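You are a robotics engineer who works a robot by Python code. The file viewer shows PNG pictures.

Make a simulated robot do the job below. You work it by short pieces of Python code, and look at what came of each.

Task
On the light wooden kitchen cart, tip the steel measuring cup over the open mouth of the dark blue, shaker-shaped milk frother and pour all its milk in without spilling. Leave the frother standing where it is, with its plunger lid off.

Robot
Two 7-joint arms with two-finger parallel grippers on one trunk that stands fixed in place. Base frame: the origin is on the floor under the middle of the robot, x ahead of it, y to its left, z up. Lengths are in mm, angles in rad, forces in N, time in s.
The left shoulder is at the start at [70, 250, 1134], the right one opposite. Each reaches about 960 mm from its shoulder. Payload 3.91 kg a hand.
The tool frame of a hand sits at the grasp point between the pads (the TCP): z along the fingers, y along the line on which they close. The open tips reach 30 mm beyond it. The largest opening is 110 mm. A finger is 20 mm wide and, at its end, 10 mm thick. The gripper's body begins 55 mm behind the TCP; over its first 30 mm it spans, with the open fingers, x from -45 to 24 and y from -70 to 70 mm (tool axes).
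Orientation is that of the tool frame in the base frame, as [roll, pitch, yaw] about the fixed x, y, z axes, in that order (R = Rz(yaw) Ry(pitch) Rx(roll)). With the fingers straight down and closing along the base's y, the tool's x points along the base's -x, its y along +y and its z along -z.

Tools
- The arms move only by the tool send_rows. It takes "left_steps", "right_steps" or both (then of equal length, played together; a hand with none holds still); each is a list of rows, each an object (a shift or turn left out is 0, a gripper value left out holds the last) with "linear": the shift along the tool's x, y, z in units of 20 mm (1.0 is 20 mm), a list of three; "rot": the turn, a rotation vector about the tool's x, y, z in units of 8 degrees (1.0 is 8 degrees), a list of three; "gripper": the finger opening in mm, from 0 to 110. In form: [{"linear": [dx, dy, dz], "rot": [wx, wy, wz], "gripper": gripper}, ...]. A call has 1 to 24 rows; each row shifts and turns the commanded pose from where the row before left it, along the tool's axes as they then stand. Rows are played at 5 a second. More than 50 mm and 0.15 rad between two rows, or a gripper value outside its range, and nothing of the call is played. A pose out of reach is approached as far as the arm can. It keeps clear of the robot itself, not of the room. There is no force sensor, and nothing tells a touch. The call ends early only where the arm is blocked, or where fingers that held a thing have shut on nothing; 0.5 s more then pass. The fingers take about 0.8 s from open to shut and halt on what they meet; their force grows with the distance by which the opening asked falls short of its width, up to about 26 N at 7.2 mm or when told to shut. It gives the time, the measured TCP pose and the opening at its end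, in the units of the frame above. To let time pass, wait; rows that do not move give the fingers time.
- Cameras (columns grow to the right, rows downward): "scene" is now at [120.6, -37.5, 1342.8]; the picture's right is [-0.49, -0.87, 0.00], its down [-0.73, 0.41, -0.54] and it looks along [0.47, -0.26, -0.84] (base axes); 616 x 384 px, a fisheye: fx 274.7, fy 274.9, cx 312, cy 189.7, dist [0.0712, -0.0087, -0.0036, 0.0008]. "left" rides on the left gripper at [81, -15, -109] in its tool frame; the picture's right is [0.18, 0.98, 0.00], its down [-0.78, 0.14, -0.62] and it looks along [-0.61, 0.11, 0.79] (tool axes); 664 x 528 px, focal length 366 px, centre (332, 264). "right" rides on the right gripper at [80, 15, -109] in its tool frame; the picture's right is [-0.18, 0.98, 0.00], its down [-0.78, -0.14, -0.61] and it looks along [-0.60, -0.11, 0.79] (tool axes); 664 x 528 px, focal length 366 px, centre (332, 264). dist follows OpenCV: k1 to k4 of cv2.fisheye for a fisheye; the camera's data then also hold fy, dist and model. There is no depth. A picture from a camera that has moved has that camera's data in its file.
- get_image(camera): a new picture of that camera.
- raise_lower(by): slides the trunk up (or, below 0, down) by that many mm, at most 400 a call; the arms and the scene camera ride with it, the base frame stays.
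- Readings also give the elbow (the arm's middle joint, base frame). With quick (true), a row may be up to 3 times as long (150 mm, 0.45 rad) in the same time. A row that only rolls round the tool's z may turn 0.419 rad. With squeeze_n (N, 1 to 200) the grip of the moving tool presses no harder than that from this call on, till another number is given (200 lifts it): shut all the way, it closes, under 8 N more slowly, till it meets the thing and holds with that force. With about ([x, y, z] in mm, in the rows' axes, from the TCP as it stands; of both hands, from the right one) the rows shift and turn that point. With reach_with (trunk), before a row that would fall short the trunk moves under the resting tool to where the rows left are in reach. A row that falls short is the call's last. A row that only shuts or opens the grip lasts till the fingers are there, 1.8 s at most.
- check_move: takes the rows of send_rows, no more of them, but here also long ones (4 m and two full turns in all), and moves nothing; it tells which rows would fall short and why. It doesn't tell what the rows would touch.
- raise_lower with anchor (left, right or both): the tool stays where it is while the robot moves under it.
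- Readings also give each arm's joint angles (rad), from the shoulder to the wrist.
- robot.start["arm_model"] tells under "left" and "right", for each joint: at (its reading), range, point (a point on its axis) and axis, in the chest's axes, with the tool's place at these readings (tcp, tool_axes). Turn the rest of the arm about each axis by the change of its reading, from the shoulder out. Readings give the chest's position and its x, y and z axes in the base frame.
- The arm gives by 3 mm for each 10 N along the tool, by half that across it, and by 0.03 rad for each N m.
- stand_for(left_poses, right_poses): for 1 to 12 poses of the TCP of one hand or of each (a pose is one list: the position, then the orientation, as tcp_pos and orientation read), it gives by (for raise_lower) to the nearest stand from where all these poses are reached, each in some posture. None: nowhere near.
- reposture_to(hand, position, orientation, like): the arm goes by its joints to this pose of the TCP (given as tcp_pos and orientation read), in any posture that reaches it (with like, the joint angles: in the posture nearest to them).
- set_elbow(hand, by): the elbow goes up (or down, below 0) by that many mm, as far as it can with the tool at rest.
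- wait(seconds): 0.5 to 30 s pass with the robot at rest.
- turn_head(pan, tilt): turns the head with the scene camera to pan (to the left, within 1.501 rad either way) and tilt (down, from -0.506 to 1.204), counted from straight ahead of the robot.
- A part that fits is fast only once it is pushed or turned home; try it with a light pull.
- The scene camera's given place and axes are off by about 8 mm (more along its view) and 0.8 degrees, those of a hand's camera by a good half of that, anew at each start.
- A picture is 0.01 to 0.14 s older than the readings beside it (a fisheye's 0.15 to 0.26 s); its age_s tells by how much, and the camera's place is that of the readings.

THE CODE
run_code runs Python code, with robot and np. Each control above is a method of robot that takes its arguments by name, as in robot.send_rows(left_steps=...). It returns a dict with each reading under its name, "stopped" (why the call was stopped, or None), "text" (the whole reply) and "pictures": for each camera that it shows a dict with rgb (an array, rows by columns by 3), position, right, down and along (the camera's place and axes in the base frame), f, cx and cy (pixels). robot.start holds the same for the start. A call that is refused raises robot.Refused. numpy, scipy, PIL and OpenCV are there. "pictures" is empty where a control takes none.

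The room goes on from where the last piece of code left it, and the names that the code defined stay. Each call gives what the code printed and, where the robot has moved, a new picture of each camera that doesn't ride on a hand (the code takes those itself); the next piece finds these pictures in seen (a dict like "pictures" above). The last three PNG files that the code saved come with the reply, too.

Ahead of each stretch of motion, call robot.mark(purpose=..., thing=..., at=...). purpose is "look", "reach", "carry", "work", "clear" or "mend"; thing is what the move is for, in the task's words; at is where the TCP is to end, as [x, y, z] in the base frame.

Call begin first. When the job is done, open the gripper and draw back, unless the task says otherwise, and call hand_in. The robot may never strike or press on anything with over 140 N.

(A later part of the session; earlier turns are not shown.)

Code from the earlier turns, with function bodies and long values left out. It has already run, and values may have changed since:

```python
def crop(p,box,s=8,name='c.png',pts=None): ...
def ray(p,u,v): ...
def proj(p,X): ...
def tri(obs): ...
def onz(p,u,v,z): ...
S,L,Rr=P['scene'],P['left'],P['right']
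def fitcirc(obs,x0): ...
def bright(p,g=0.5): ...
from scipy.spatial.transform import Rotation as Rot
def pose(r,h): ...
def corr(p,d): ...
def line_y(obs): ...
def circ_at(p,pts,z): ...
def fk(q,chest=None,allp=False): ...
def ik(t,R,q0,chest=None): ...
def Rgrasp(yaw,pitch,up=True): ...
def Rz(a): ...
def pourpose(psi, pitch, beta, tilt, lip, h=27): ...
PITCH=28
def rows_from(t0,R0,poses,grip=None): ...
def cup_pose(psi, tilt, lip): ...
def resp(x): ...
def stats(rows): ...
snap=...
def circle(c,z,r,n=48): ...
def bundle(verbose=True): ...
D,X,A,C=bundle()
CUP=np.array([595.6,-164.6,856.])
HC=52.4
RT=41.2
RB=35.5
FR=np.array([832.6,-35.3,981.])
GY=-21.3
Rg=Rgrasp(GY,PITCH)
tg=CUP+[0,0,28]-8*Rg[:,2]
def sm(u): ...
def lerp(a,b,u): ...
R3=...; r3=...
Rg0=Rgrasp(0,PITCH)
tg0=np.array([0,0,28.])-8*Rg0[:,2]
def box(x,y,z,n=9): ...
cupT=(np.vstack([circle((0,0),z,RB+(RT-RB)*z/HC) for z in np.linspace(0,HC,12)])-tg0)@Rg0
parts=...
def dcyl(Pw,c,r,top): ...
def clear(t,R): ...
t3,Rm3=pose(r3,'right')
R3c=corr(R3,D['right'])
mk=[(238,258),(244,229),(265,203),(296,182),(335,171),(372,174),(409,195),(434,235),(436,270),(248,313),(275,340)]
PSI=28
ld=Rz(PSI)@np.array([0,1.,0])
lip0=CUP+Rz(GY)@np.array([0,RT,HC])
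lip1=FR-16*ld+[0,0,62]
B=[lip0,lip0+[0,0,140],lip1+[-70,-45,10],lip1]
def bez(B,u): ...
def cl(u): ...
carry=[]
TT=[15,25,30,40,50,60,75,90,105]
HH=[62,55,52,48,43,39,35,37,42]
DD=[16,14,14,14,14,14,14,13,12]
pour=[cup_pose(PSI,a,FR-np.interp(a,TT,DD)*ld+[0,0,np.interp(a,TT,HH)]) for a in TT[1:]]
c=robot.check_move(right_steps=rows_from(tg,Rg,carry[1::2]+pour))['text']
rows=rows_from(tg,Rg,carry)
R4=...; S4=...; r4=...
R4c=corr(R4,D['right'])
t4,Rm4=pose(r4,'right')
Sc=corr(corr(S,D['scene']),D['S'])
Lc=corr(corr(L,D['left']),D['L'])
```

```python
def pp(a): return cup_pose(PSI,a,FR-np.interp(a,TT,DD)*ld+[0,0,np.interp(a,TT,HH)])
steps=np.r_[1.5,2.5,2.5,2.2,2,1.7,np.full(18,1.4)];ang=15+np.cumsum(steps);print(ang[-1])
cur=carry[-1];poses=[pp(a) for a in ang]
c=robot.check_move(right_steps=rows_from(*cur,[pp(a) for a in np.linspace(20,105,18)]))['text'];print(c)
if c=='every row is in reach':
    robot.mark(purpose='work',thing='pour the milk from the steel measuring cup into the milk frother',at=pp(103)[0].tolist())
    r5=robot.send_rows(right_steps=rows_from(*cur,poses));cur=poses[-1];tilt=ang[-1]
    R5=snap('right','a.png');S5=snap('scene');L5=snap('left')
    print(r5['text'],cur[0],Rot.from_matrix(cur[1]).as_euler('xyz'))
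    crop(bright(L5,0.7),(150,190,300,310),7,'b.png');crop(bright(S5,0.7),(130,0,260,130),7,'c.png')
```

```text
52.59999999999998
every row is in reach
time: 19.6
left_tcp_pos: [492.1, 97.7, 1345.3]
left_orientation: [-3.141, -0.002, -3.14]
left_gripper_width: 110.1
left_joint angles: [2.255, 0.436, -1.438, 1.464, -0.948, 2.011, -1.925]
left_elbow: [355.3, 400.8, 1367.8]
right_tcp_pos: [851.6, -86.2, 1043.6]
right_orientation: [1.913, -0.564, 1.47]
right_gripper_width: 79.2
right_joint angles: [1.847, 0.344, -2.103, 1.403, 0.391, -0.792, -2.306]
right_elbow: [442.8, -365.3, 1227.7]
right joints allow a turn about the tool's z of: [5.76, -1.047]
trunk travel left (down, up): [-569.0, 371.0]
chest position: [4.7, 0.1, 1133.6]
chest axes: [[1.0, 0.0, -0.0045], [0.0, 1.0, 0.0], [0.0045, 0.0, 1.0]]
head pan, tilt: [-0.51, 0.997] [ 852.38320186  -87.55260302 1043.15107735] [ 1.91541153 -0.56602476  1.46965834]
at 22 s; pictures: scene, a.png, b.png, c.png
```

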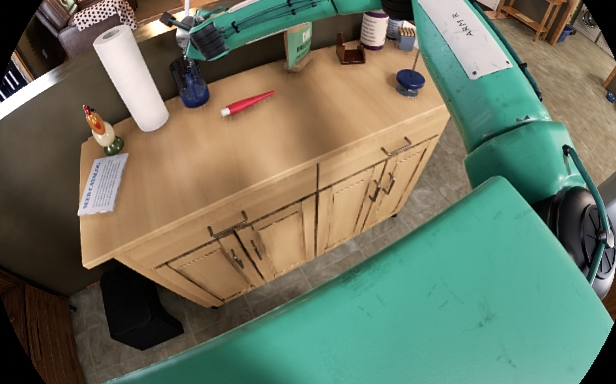

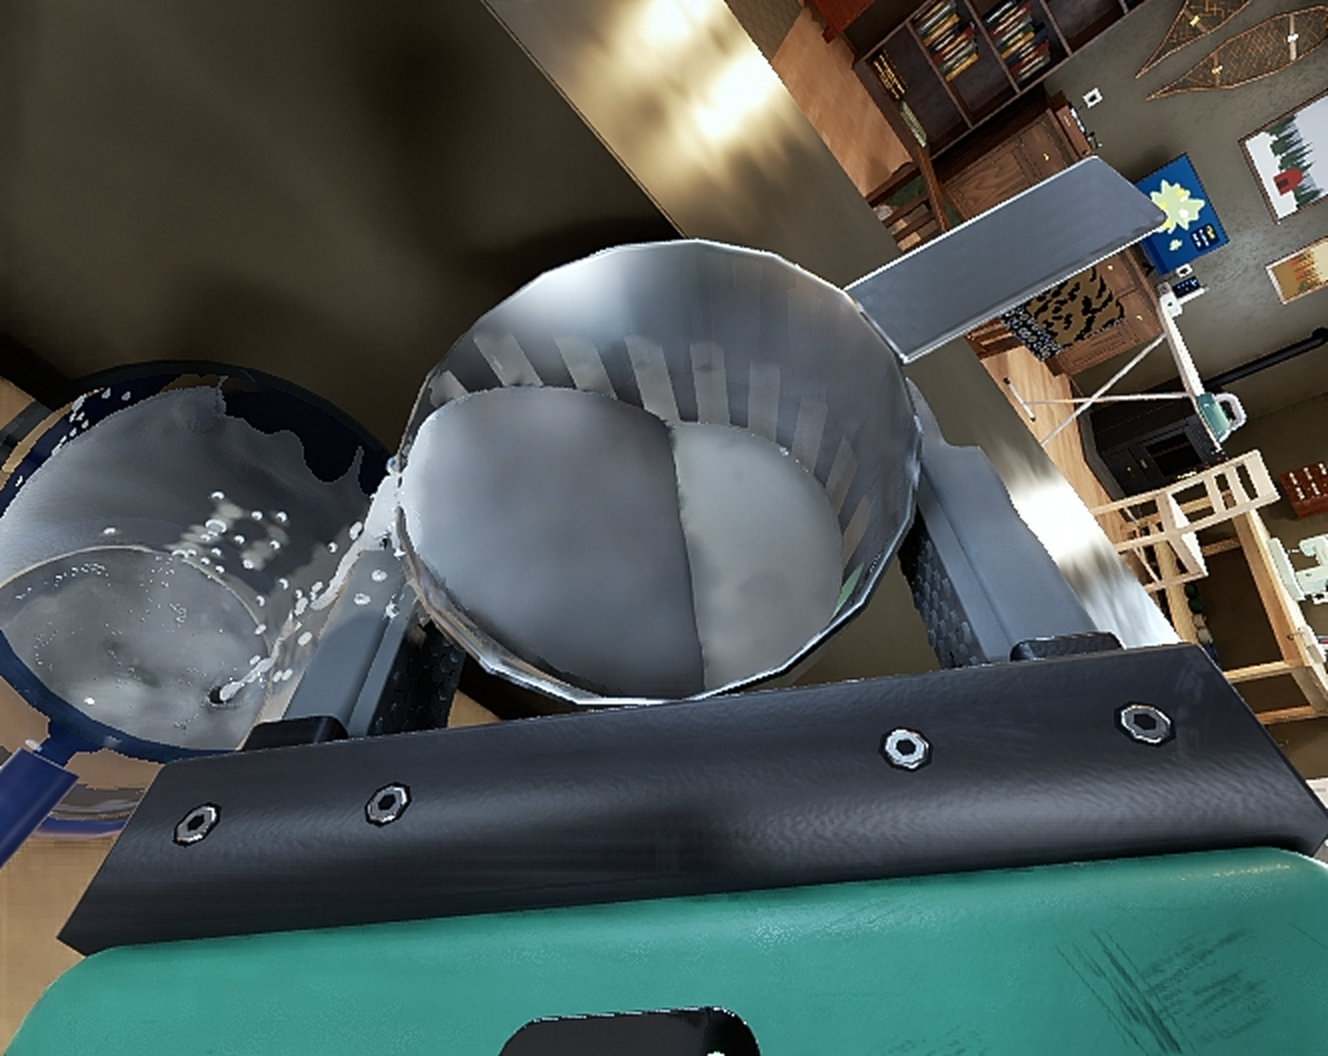

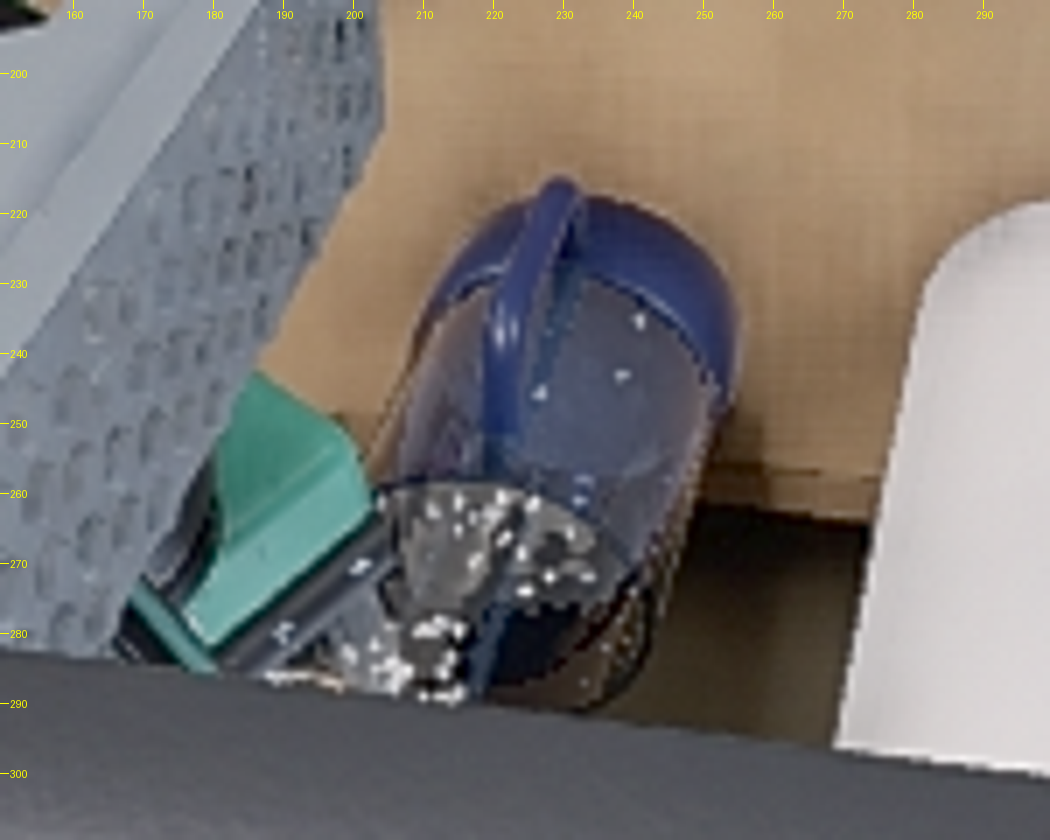

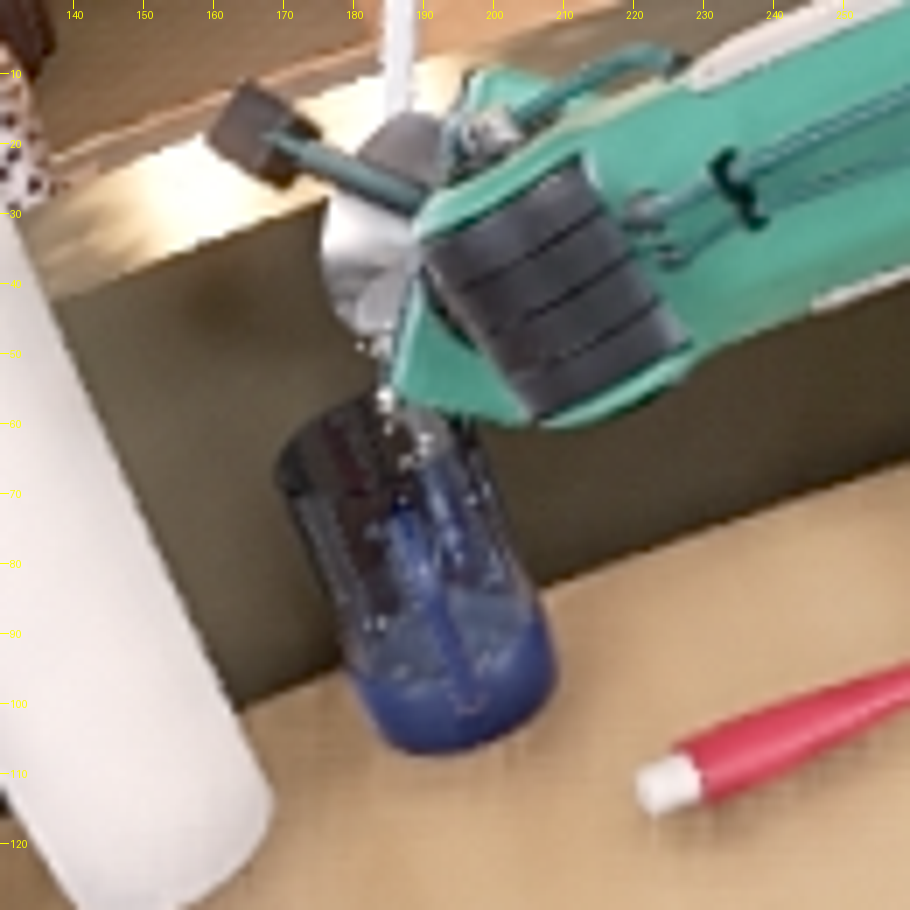

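```python
h_now=np.interp(tilt,TT,HH)
TT=[tilt,58,65,75,90,105];HH=[h_now,43,40,37,39,42];DD=[14,9,8,8,9,9]
ang=tilt+np.cumsum(np.r_[1.2,1.7,np.full(12,1.9),np.full(8,2.7),2,1]);print(ang[-1])
poses=[pp(a) for a in ang];cs_=[min(clear(*p).values()) for p in poses];print(cs_)
rows=rows_from(*cur,poses)
c=robot.check_move(right_steps=rows)['text'];print(c)
if c=='every row is in reach' and min(cs_)>=7:
    r6=robot.send_rows(right_steps=rows);cur=poses[-1];tilt=ang[-1]
    R6=snap('right','a.png')
    print(r6['text'],cur[0],Rot.from_matrix(cur[1]).as_euler('xyz'))
    robot.wait(seconds=1.5)
    R7=snap('right','b.png');S6=snap('scene');crop(bright(S6,0.7),(110,0,260,140),7,'c.png')
```

```text
102.89999999999998
[10, 11, 12, 12, 12, 12, 12, 12, 13, 13, 13, 13, 14, 16, 16, 15, 14, 13, 12, 11, 11, 10, 10, 9]
every row is in reach
time: 29.1
left_tcp_pos: [492.1, 98.1, 1345.3]
left_orientation: [-3.141, -0.002, -3.14]
left_gripper_width: 110.1
left_joint angles: [2.253, 0.436, -1.438, 1.468, -0.948, 2.009, -1.925]
left_elbow: [355.3, 400.8, 1367.8]
right_tcp_pos: [836.1, -55.3, 1068.9]
right_orientation: [1.469, 0.201, 1.558]
right_gripper_width: 79.0
right_joint angles: [1.899, 0.178, -2.32, 1.426, 0.044, -1.141, -2.628]
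right_elbow: [449.3, -304.5, 1248.4]
right joints allow a turn about the tool's z of: [6.109, -0.524]
trunk travel left (down, up): [-569.0, 371.0]
chest position: [4.5, 0.1, 1133.0]
chest axes: [[1.0, 0.0, -0.0045], [0.0, 1.0, -0.0003], [0.0045, 0.0003, 1.0]]
head pan, tilt: [-0.51, 0.997] [ 835.71758405  -56.20913454 1067.34898738] [1.4636845  0.19841753 1.56012479]
at 31 s; pictures: scene, a.png, b.png, c.png
```

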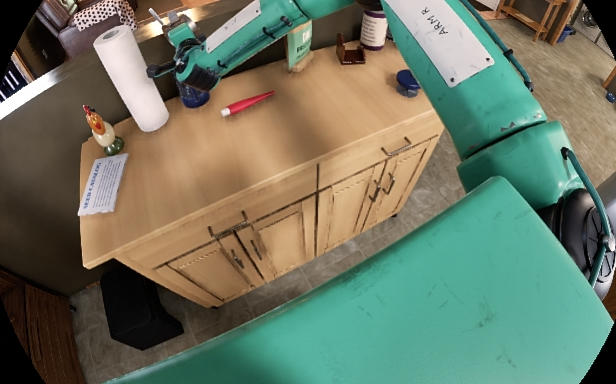

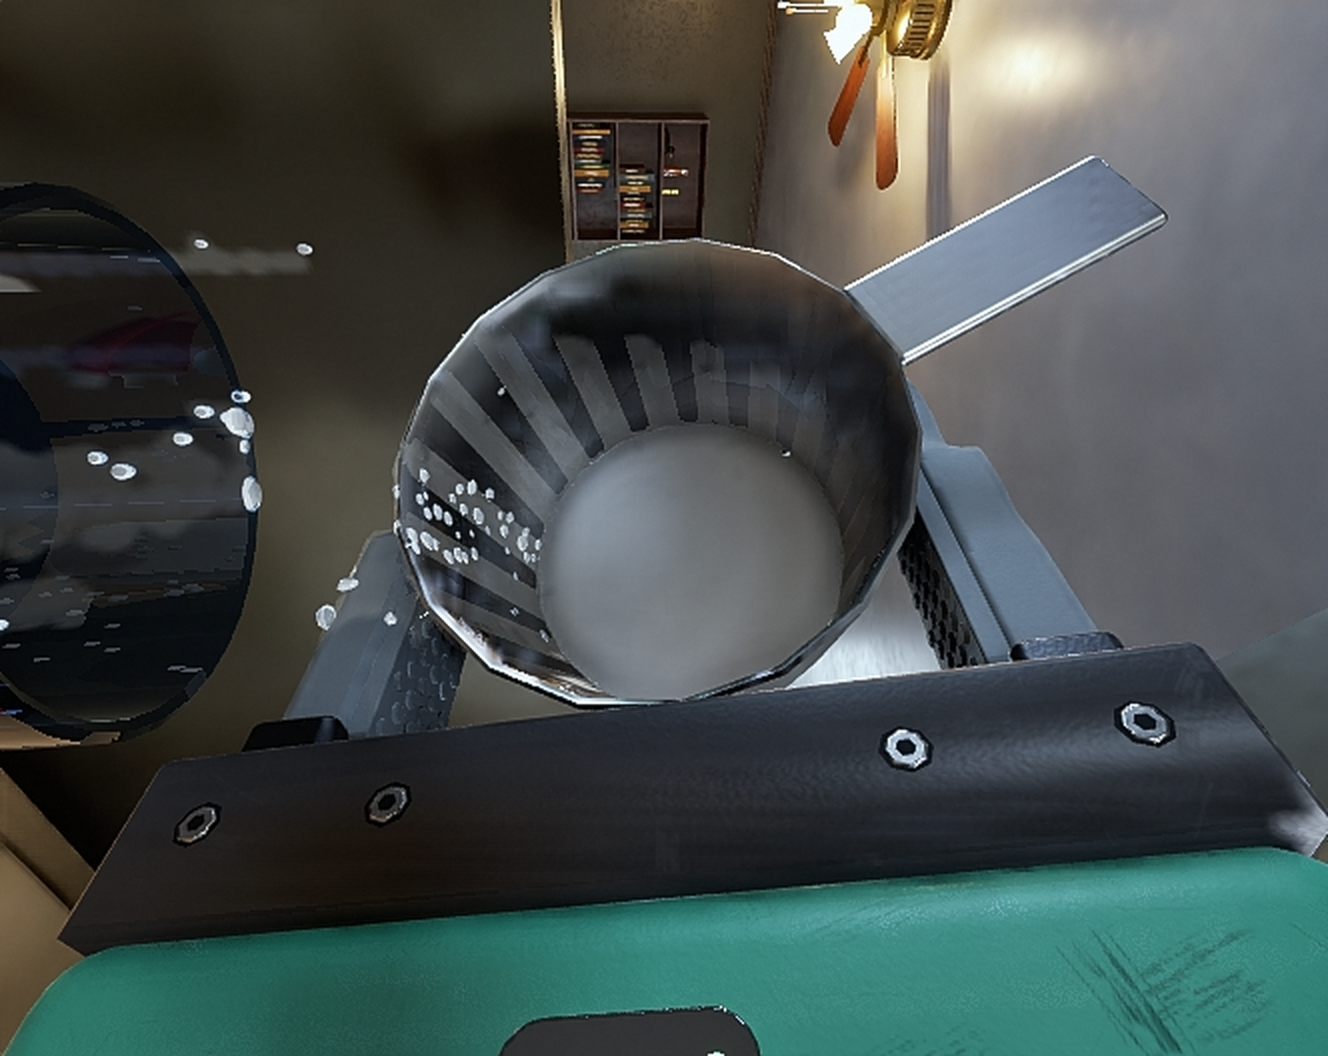

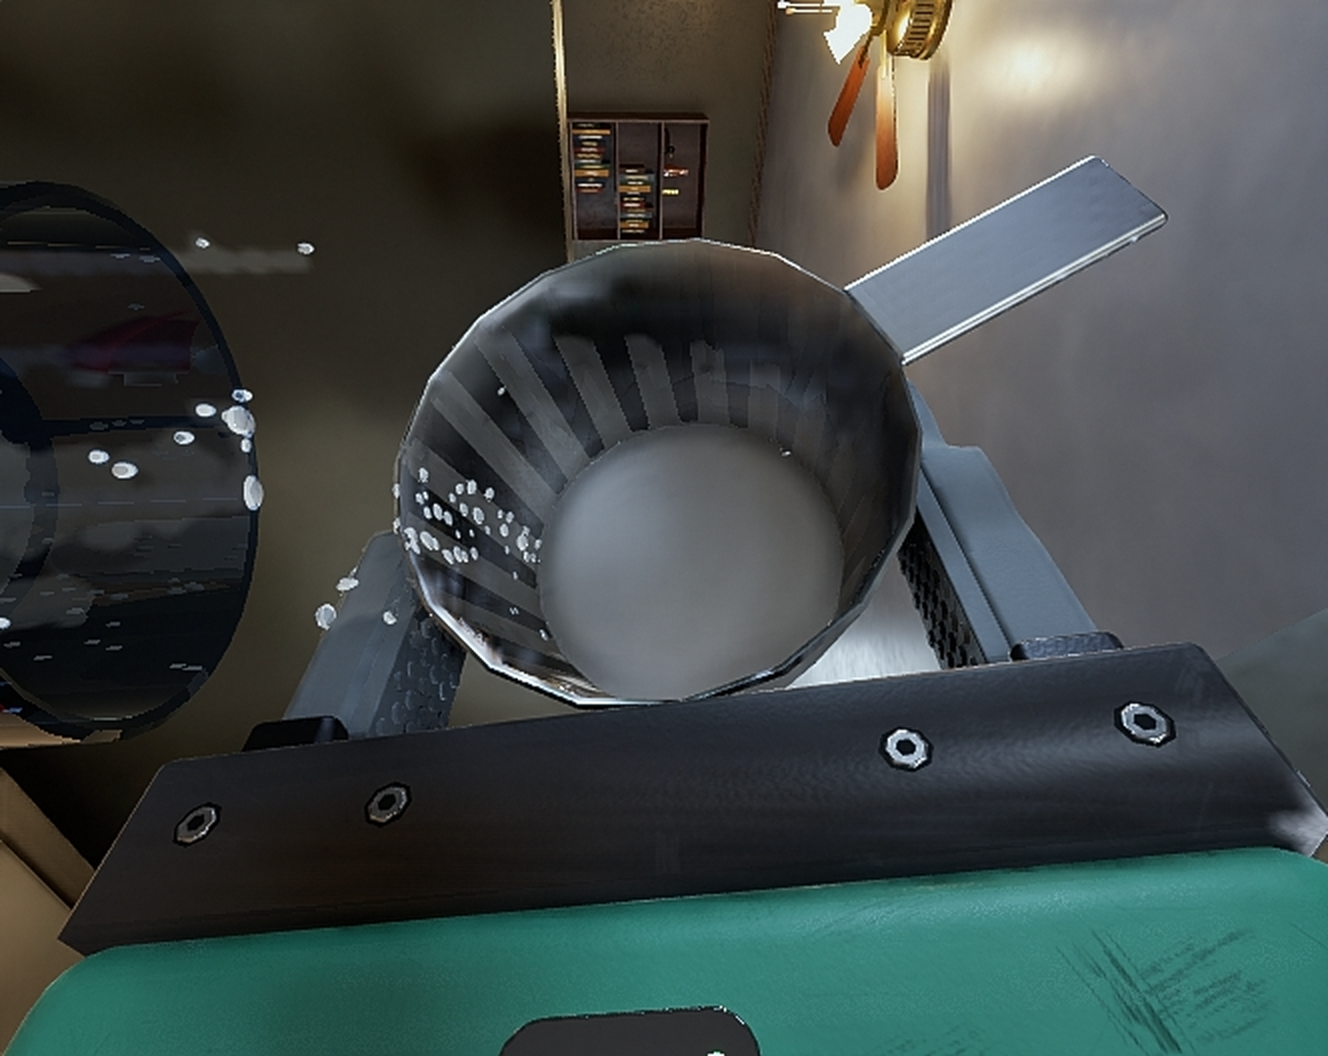

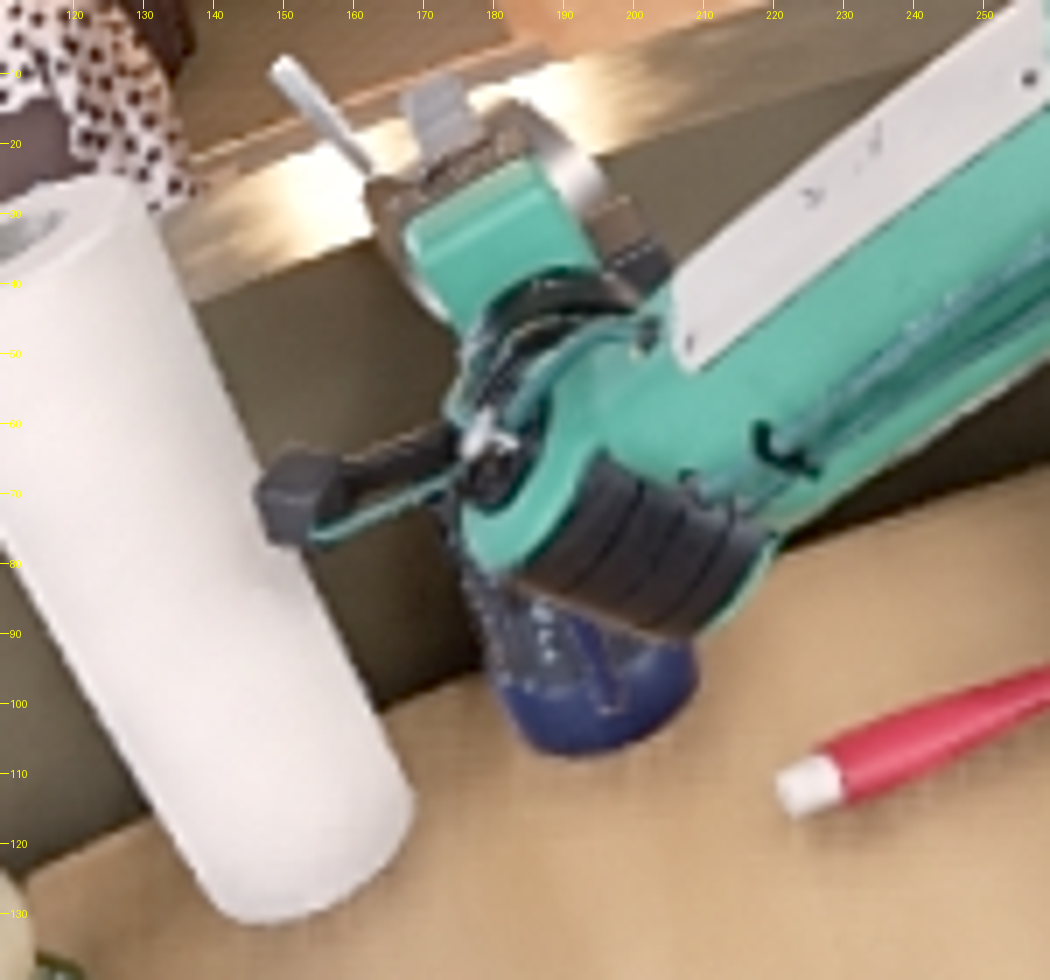

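```python
lipS=FR-np.interp(tilt,TT,DD)*ld+[0,0,np.interp(tilt,TT,HH)]
B2=[lipS,lipS+[-25,-60,55],lip0+[0,0,150],lip0]
def trap(u,a=0.2):
    u=cl(u);v=1/(1-a)
    return v*u*u/(2*a) if u<a else 1-v*(1-u)**2/(2*a) if u>1-a else v*(u-a/2)
back=[cup_pose(PSI+(GY-PSI)*trap((s_-0.1)/0.82),tilt*(1-trap(s_/0.75)),bez(B2,sm(s_))) for s_ in np.linspace(0,1,25)[1:]]
cs_=[min(clear(*p).values()) for p in back];print(cs_,[clear(*p)['towel'] for p in back])
print([round((np.vstack(list(parts.values()))@R.T+t)[:,2].min()) for t,R in back])
rows=rows_from(*cur,back);print(stats(rows),back[-1][0],tg)
c=robot.check_move(right_steps=rows)['text'];print(c)
if c=='every row is in reach' and min(cs_)>=9 and max(stats(rows)[1])<0.15:
    robot.mark(purpose='carry',thing='steel measuring cup',at=tg.tolist())
    r8=robot.send_rows(right_steps=rows);cur=back[-1];print(r8['text'])
    R8=snap('right','a.png');L8=snap('left');S8=snap('scene')
    crop(bright(L8,0.7),(55,40,295,305),5,'b.png');crop(bright(S8,0.7),(130,20,260,130),8,'c.png')
```

```text
[11, 15, 22, 31, 38, 42, 47, 50, 55, 63, 74, 83, 88, 96, 105, 115, 125, 133, 139, 143, 145, 146, 147, 147] [37, 40, 45, 51, 58, 67, 79, 94, 113, 135, 158, 176, 186, 196, 205, 214, 222, 229, 235, 238, 240, 241, 241, 241]
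[984, 989, 997, 1003, 1004, 1005, 1006, 1007, 1007, 1005, 1002, 998, 989, 976, 962, 948, 933, 917, 902, 887, 875, 865, 858, 856]
([2, 5, 8, 10, 12, 14, 16, 18, 21, 23, 24, 26, 26, 26, 26, 24, 22, 20, 17, 15, 13, 10, 6, 2], [0.017, 0.052, 0.087, 0.119, 0.128, 0.132, 0.136, 0.136, 0.136, 0.136, 0.136, 0.136, 0.136, 0.136, 0.13, 0.102, 0.075, 0.057, 0.05, 0.036, 0.022, 0.008, 0.0, 0.0]) [ 589.01892379 -162.0341456   887.7557725 ] [ 589.01892379 -162.0341456   887.7557725 ]
every row is in reach
time: 36.2
left_tcp_pos: [492.0, 97.4, 1345.4]
left_orientation: [-3.141, -0.002, -3.14]
left_gripper_width: 110.1
left_joint angles: [2.251, 0.436, -1.438, 1.466, -0.948, 2.009, -1.925]
left_elbow: [355.3, 400.8, 1367.8]
right_tcp_pos: [586.7, -162.7, 888.6]
right_orientation: [-3.14, -1.08, -0.368]
right_gripper_width: 79.0
right_joint angles: [1.449, 0.59, -1.89, 2.107, 0.283, -1.752, -1.147]
right_elbow: [407.7, -460.7, 1087.4]
right joints allow a turn about the tool's z of: [5.585, -2.443]
trunk travel left (down, up): [-569.0, 371.0]
chest position: [5.3, -0.1, 1133.9]
chest axes: [[1.0, 0.0, -0.0039], [0.0, 1.0, 0.0002], [0.0039, -0.0002, 1.0]]
head pan, tilt: [-0.51, 0.997]
at 36 s; pictures: scene, a.png, b.png, c.png
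```

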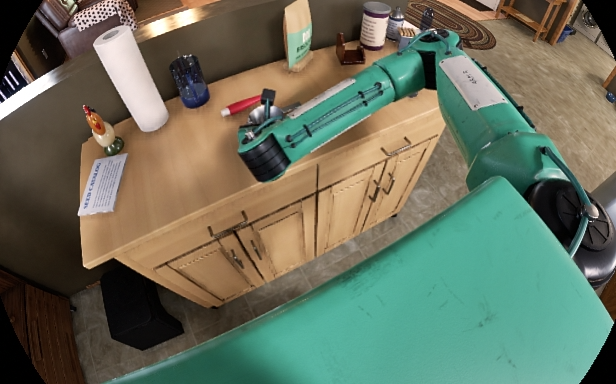

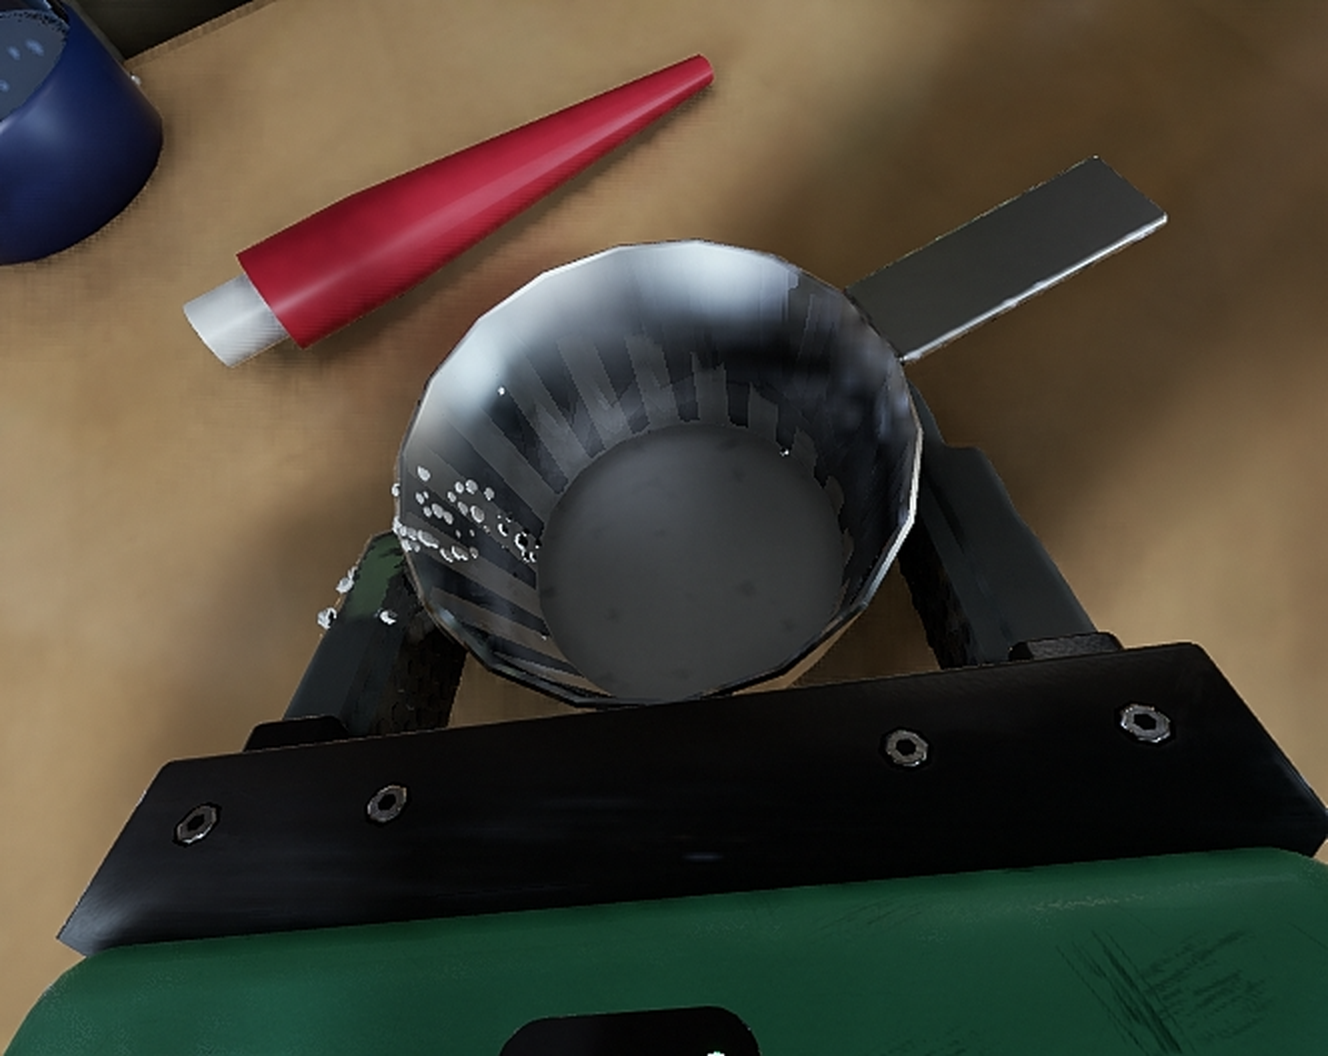

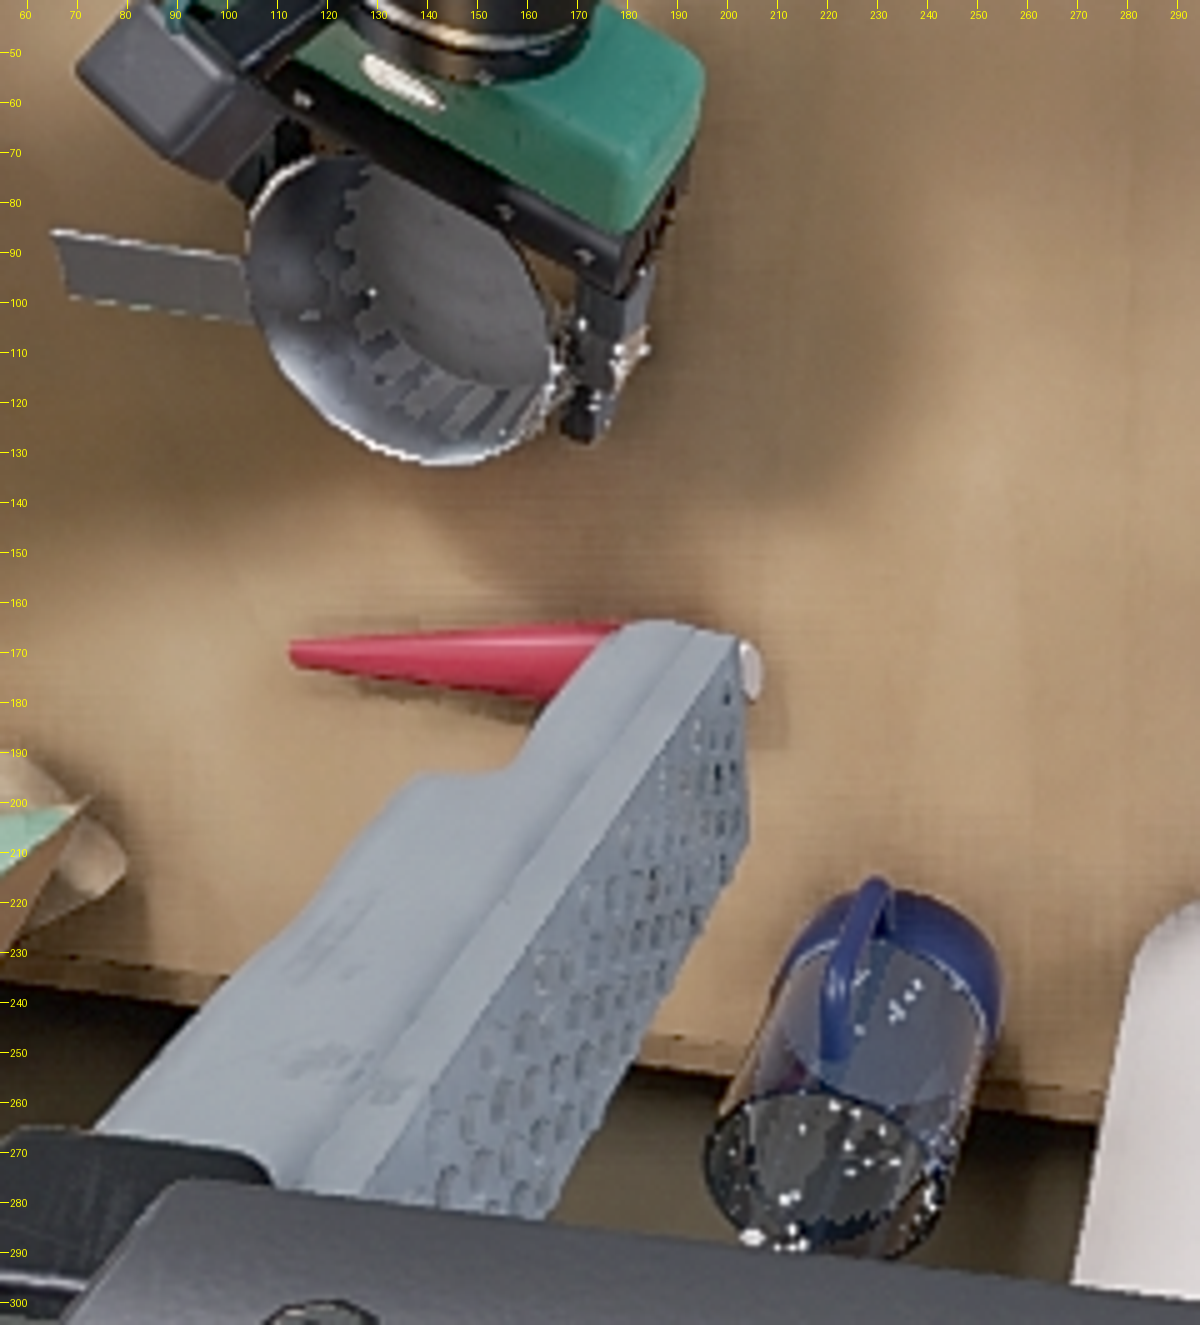

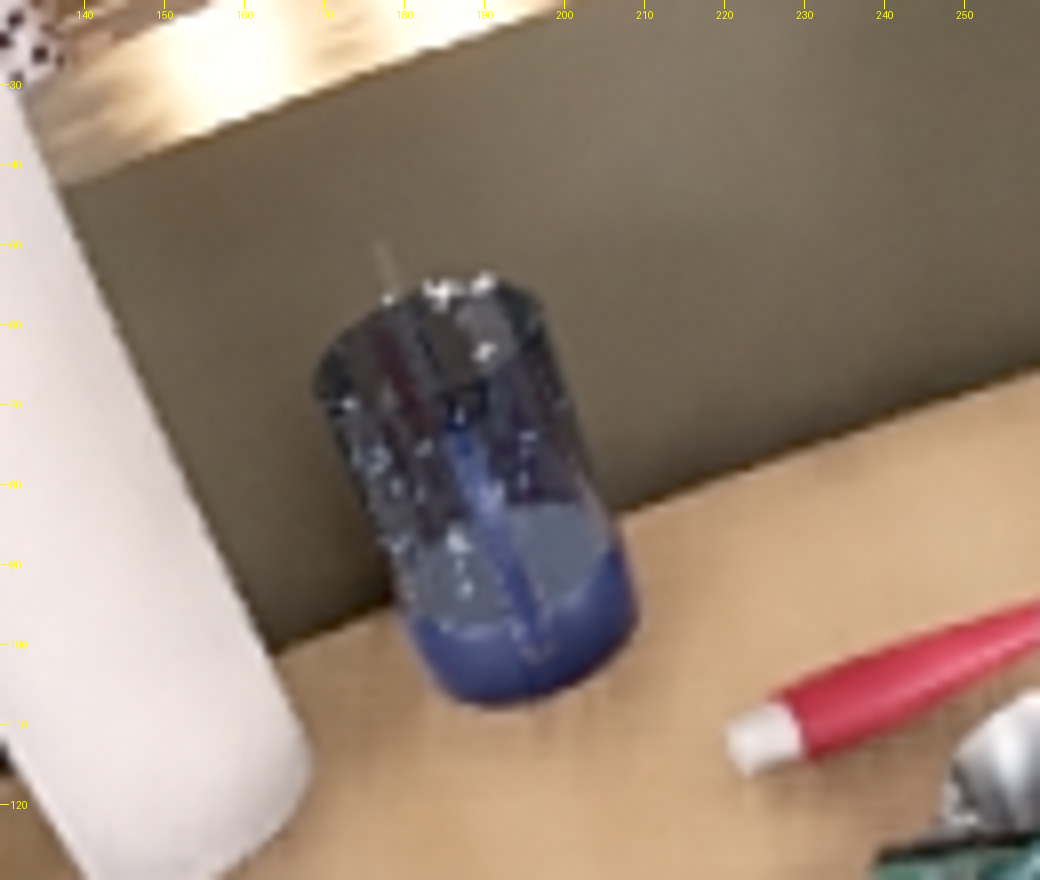

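```python
tend=np.array([490,-150,1010.]);Rend=Rgrasp(0,PITCH)
B3=[tg,tg-95*Rg[:,2],tg-105*Rg[:,2]+[0,0,10],tend]
out=[(bez(B3,sm(s_)),lerp((tg,Rg),(tend,Rend),sm(cl((s_-0.3)/0.7)))[1]) for s_ in np.linspace(0,1,11)[1:]]
rows=[{'gripper':110}]+rows_from(*cur,out);print(stats(rows[1:]))
c=robot.check_move(right_steps=rows)['text'];print(c)
if c=='every row is in reach':
    robot.mark(purpose='clear',thing='steel measuring cup',at=tend.tolist())
    r9=robot.send_rows(right_steps=rows);print(r9['text'])
    R9=snap('right','a.png');L9=snap('left','b.png');S9=snap('scene','c.png')
```

```text
([8, 19, 24, 24, 21, 19, 19, 18, 14, 6], [0.0, 0.0, 0.0, 0.021, 0.053, 0.073, 0.079, 0.073, 0.053, 0.021])
right hand would fall short: row 11 (row 11: joint 4 at its end (1 is at the shoulder); short by 4.0 mm and 0.017 rad; the last pose is in reach with the trunk moved by 50.0 mm; with reach_with the robot looks for a place from which the rows are in reach)
at 36 s; pictures: scene
```

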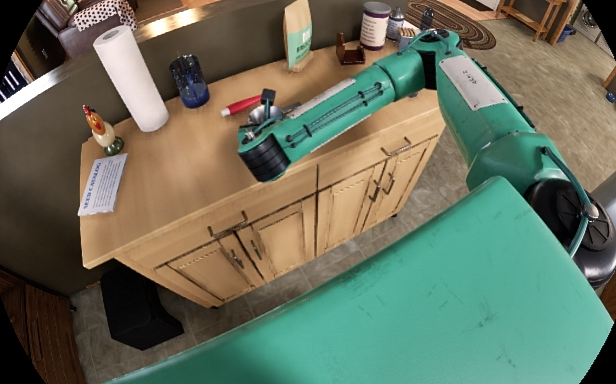

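```python
tend=np.array([520,-150,1020.])
B3=[tg,tg-95*Rg[:,2],tg-90*Rg[:,2]+[0,0,10],tend]
out=[(bez(B3,sm(s_)),lerp((tg,Rg),(tend,Rend),sm(cl((s_-0.3)/0.7)))[1]) for s_ in np.linspace(0,1,11)[1:]]
hp=box((587,606),(-256,-205),(905,909))
fo=np.vstack([box((-10,10),(55,70),(-45,30)),box((-10,10),(-70,-55),(-45,30))])
from scipy.spatial.distance import cdist
dd=[round(min(cdist(fo@R.T+t,hp).min(),dcyl(fo@R.T+t,CUP,41.5,909))) for t,R in out];print(dd)
rows=[{'gripper':110}]+rows_from(*cur,out)
c=robot.check_move(right_steps=rows)['text'];print(c)
if c=='every row is in reach' and min(dd)>=8:
    robot.mark(purpose='clear',thing='steel measuring cup',at=tend.tolist())
    r9=robot.send_rows(right_steps=rows);print(r9['text'])
    R9=snap('right','a.png');L9=snap('left','b.png');S9=snap('scene','c.png')
```

```text
[14, 13, 16, 26, 34, 43, 55, 71, 86, 92]
every row is in reach
time: 39.1
left_tcp_pos: [492.2, 96.8, 1345.1]
left_orientation: [-3.141, -0.002, -3.14]
left_gripper_width: 110.1
left_joint angles: [2.251, 0.436, -1.438, 1.466, -0.949, 2.009, -1.927]
left_elbow: [357.4, 401.1, 1370.3]
right_tcp_pos: [518.7, -148.0, 1020.2]
right_orientation: [3.135, -1.078, 0.006]
right_gripper_width: 109.8
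right_joint angles: [1.679, 0.77, -1.763, 2.463, 0.459, -1.613, -1.4]
right_elbow: [370.8, -512.9, 1163.0]
right joints allow a turn about the tool's z of: [5.76, -2.269]
trunk travel left (down, up): [-569.0, 371.0]
chest position: [5.1, -0.2, 1134.2]
chest axes: [[1.0, 0.0, -0.0037], [0.0, 1.0, 0.0003], [0.0037, -0.0003, 1.0]]
head pan, tilt: [-0.51, 0.997]
at 39 s; pictures: scene, a.png, b.png, c.png
```

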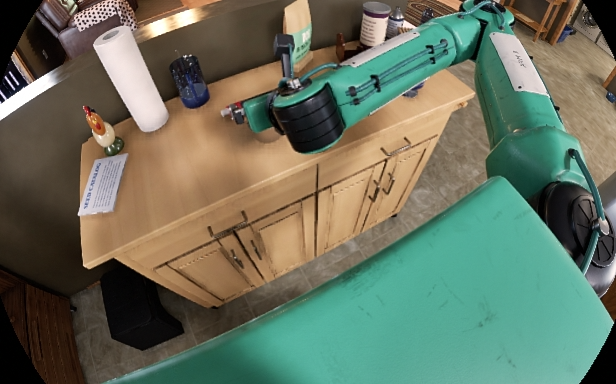

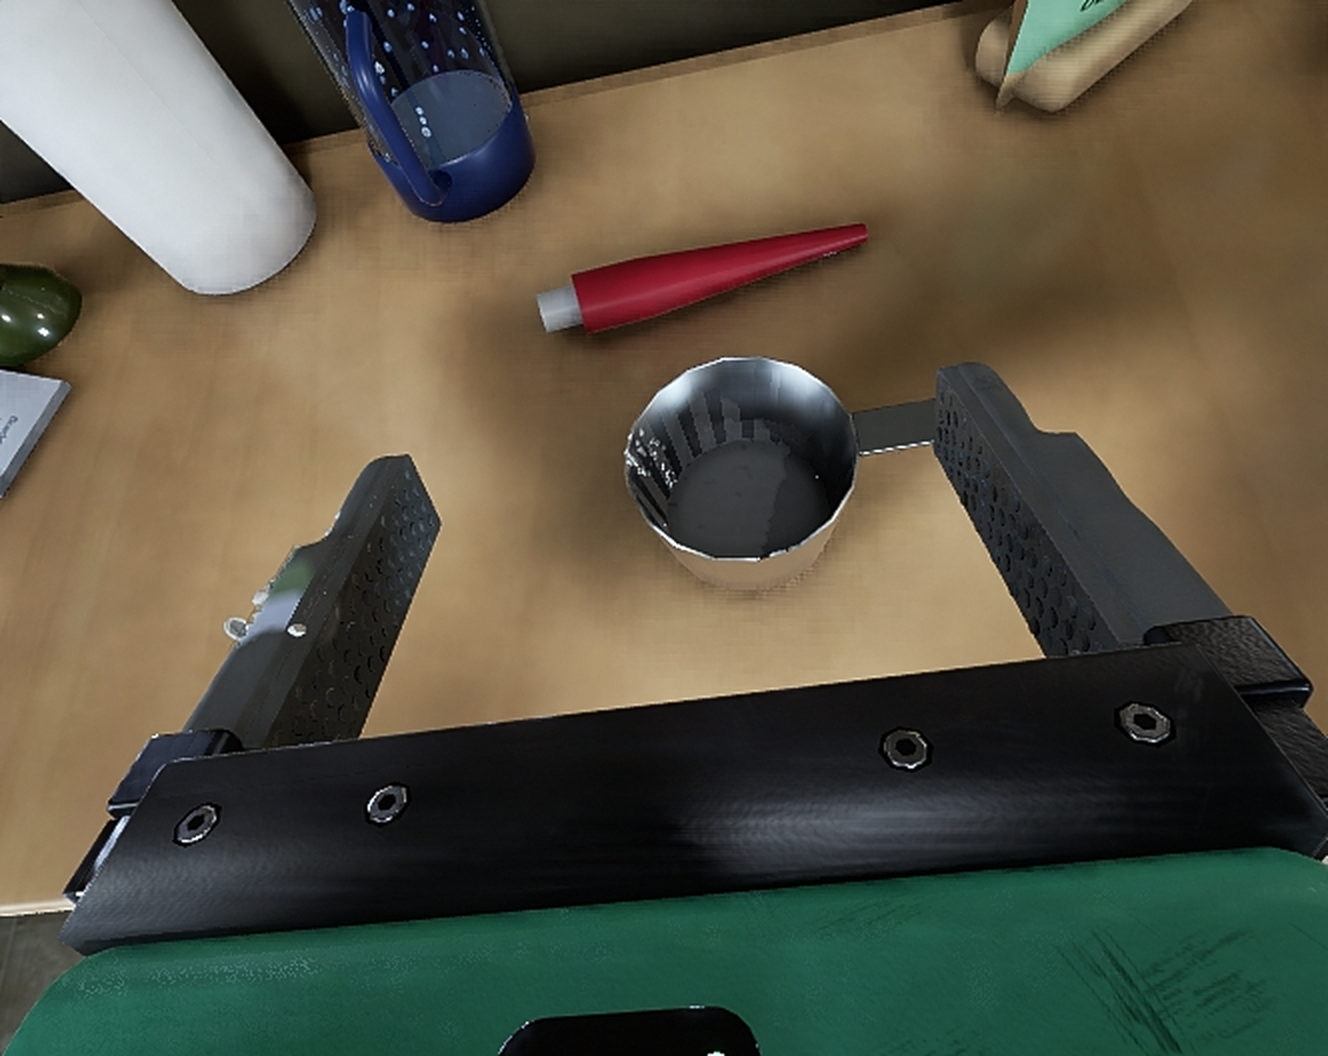

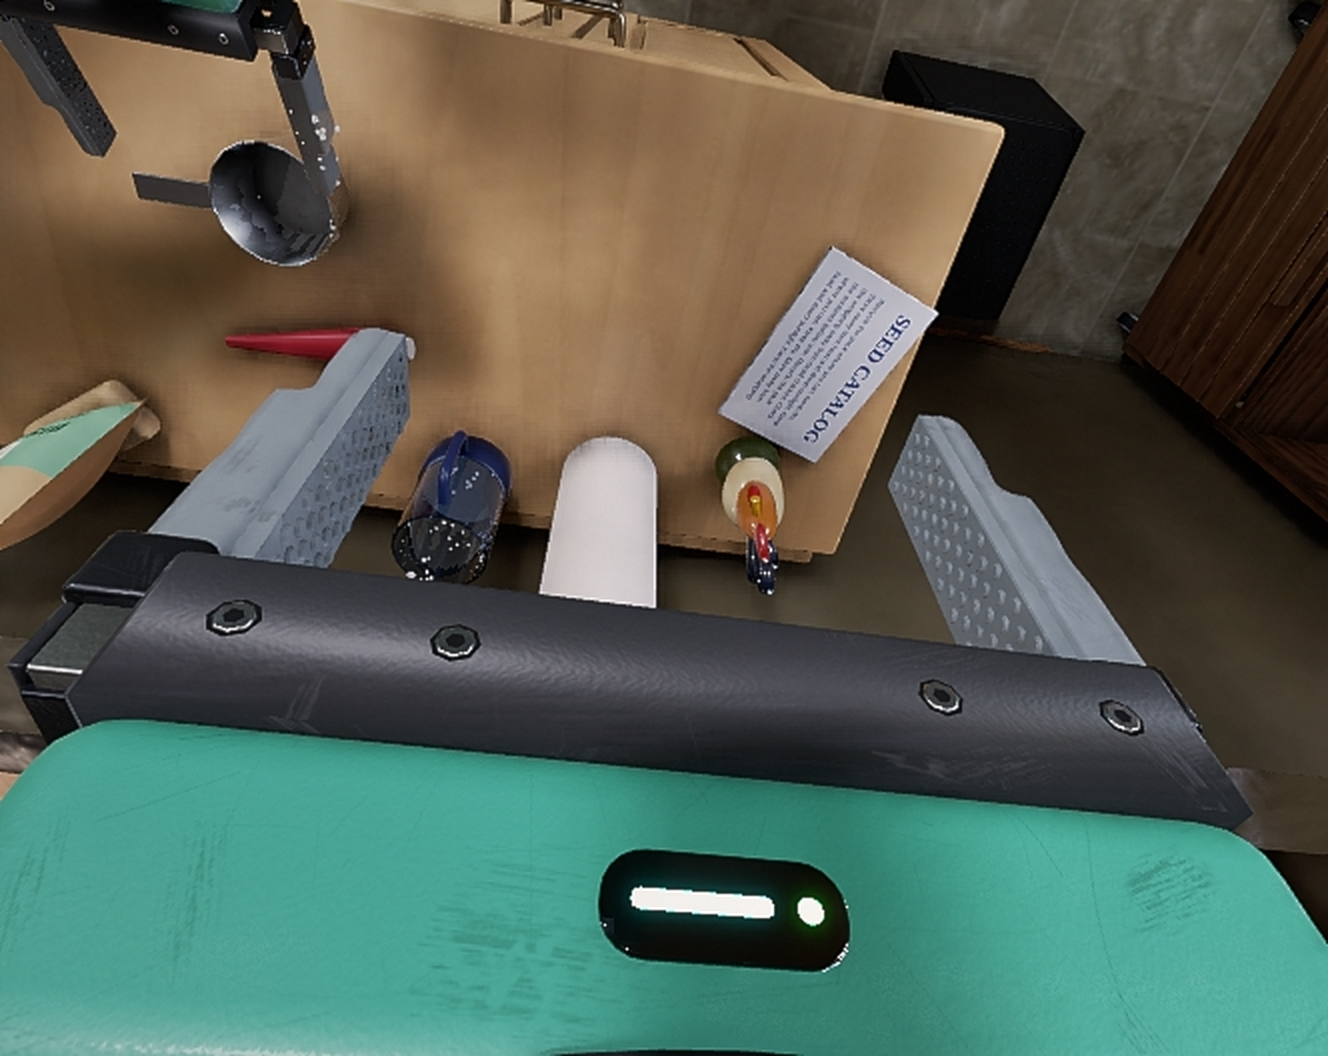

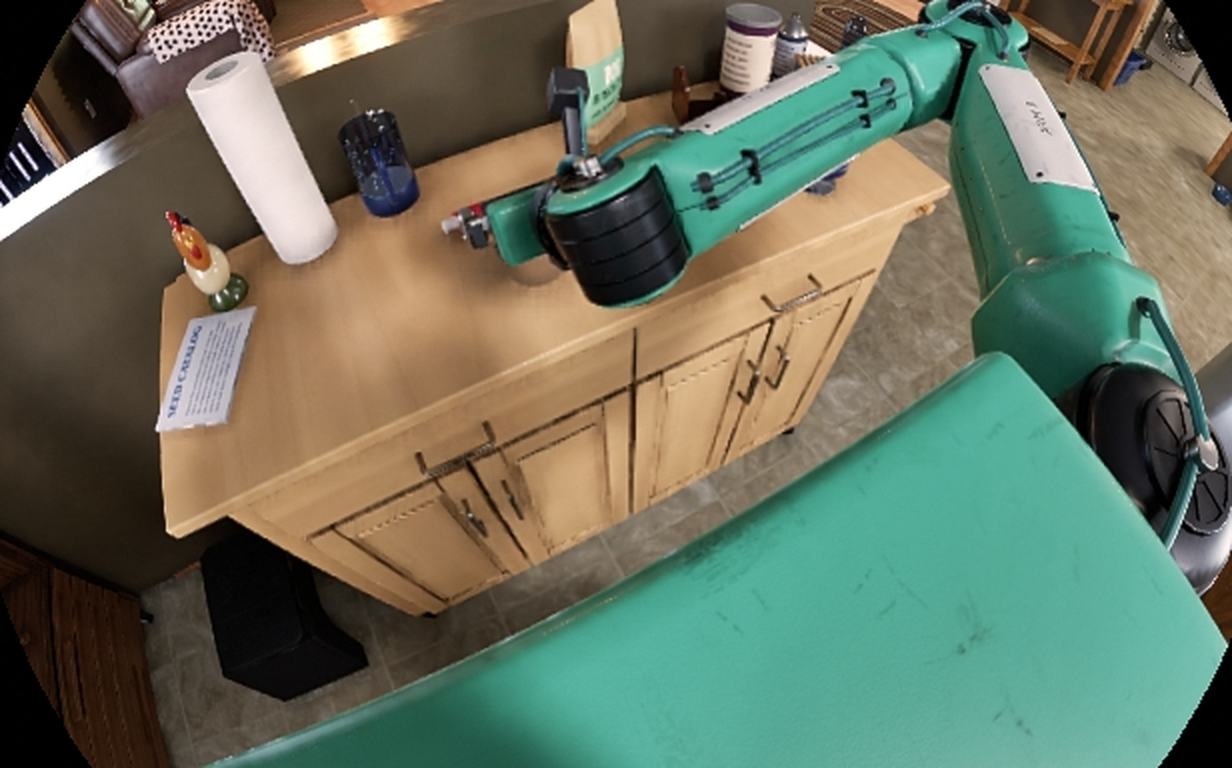

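Request:
hand_in()

```text
Handed in.
```

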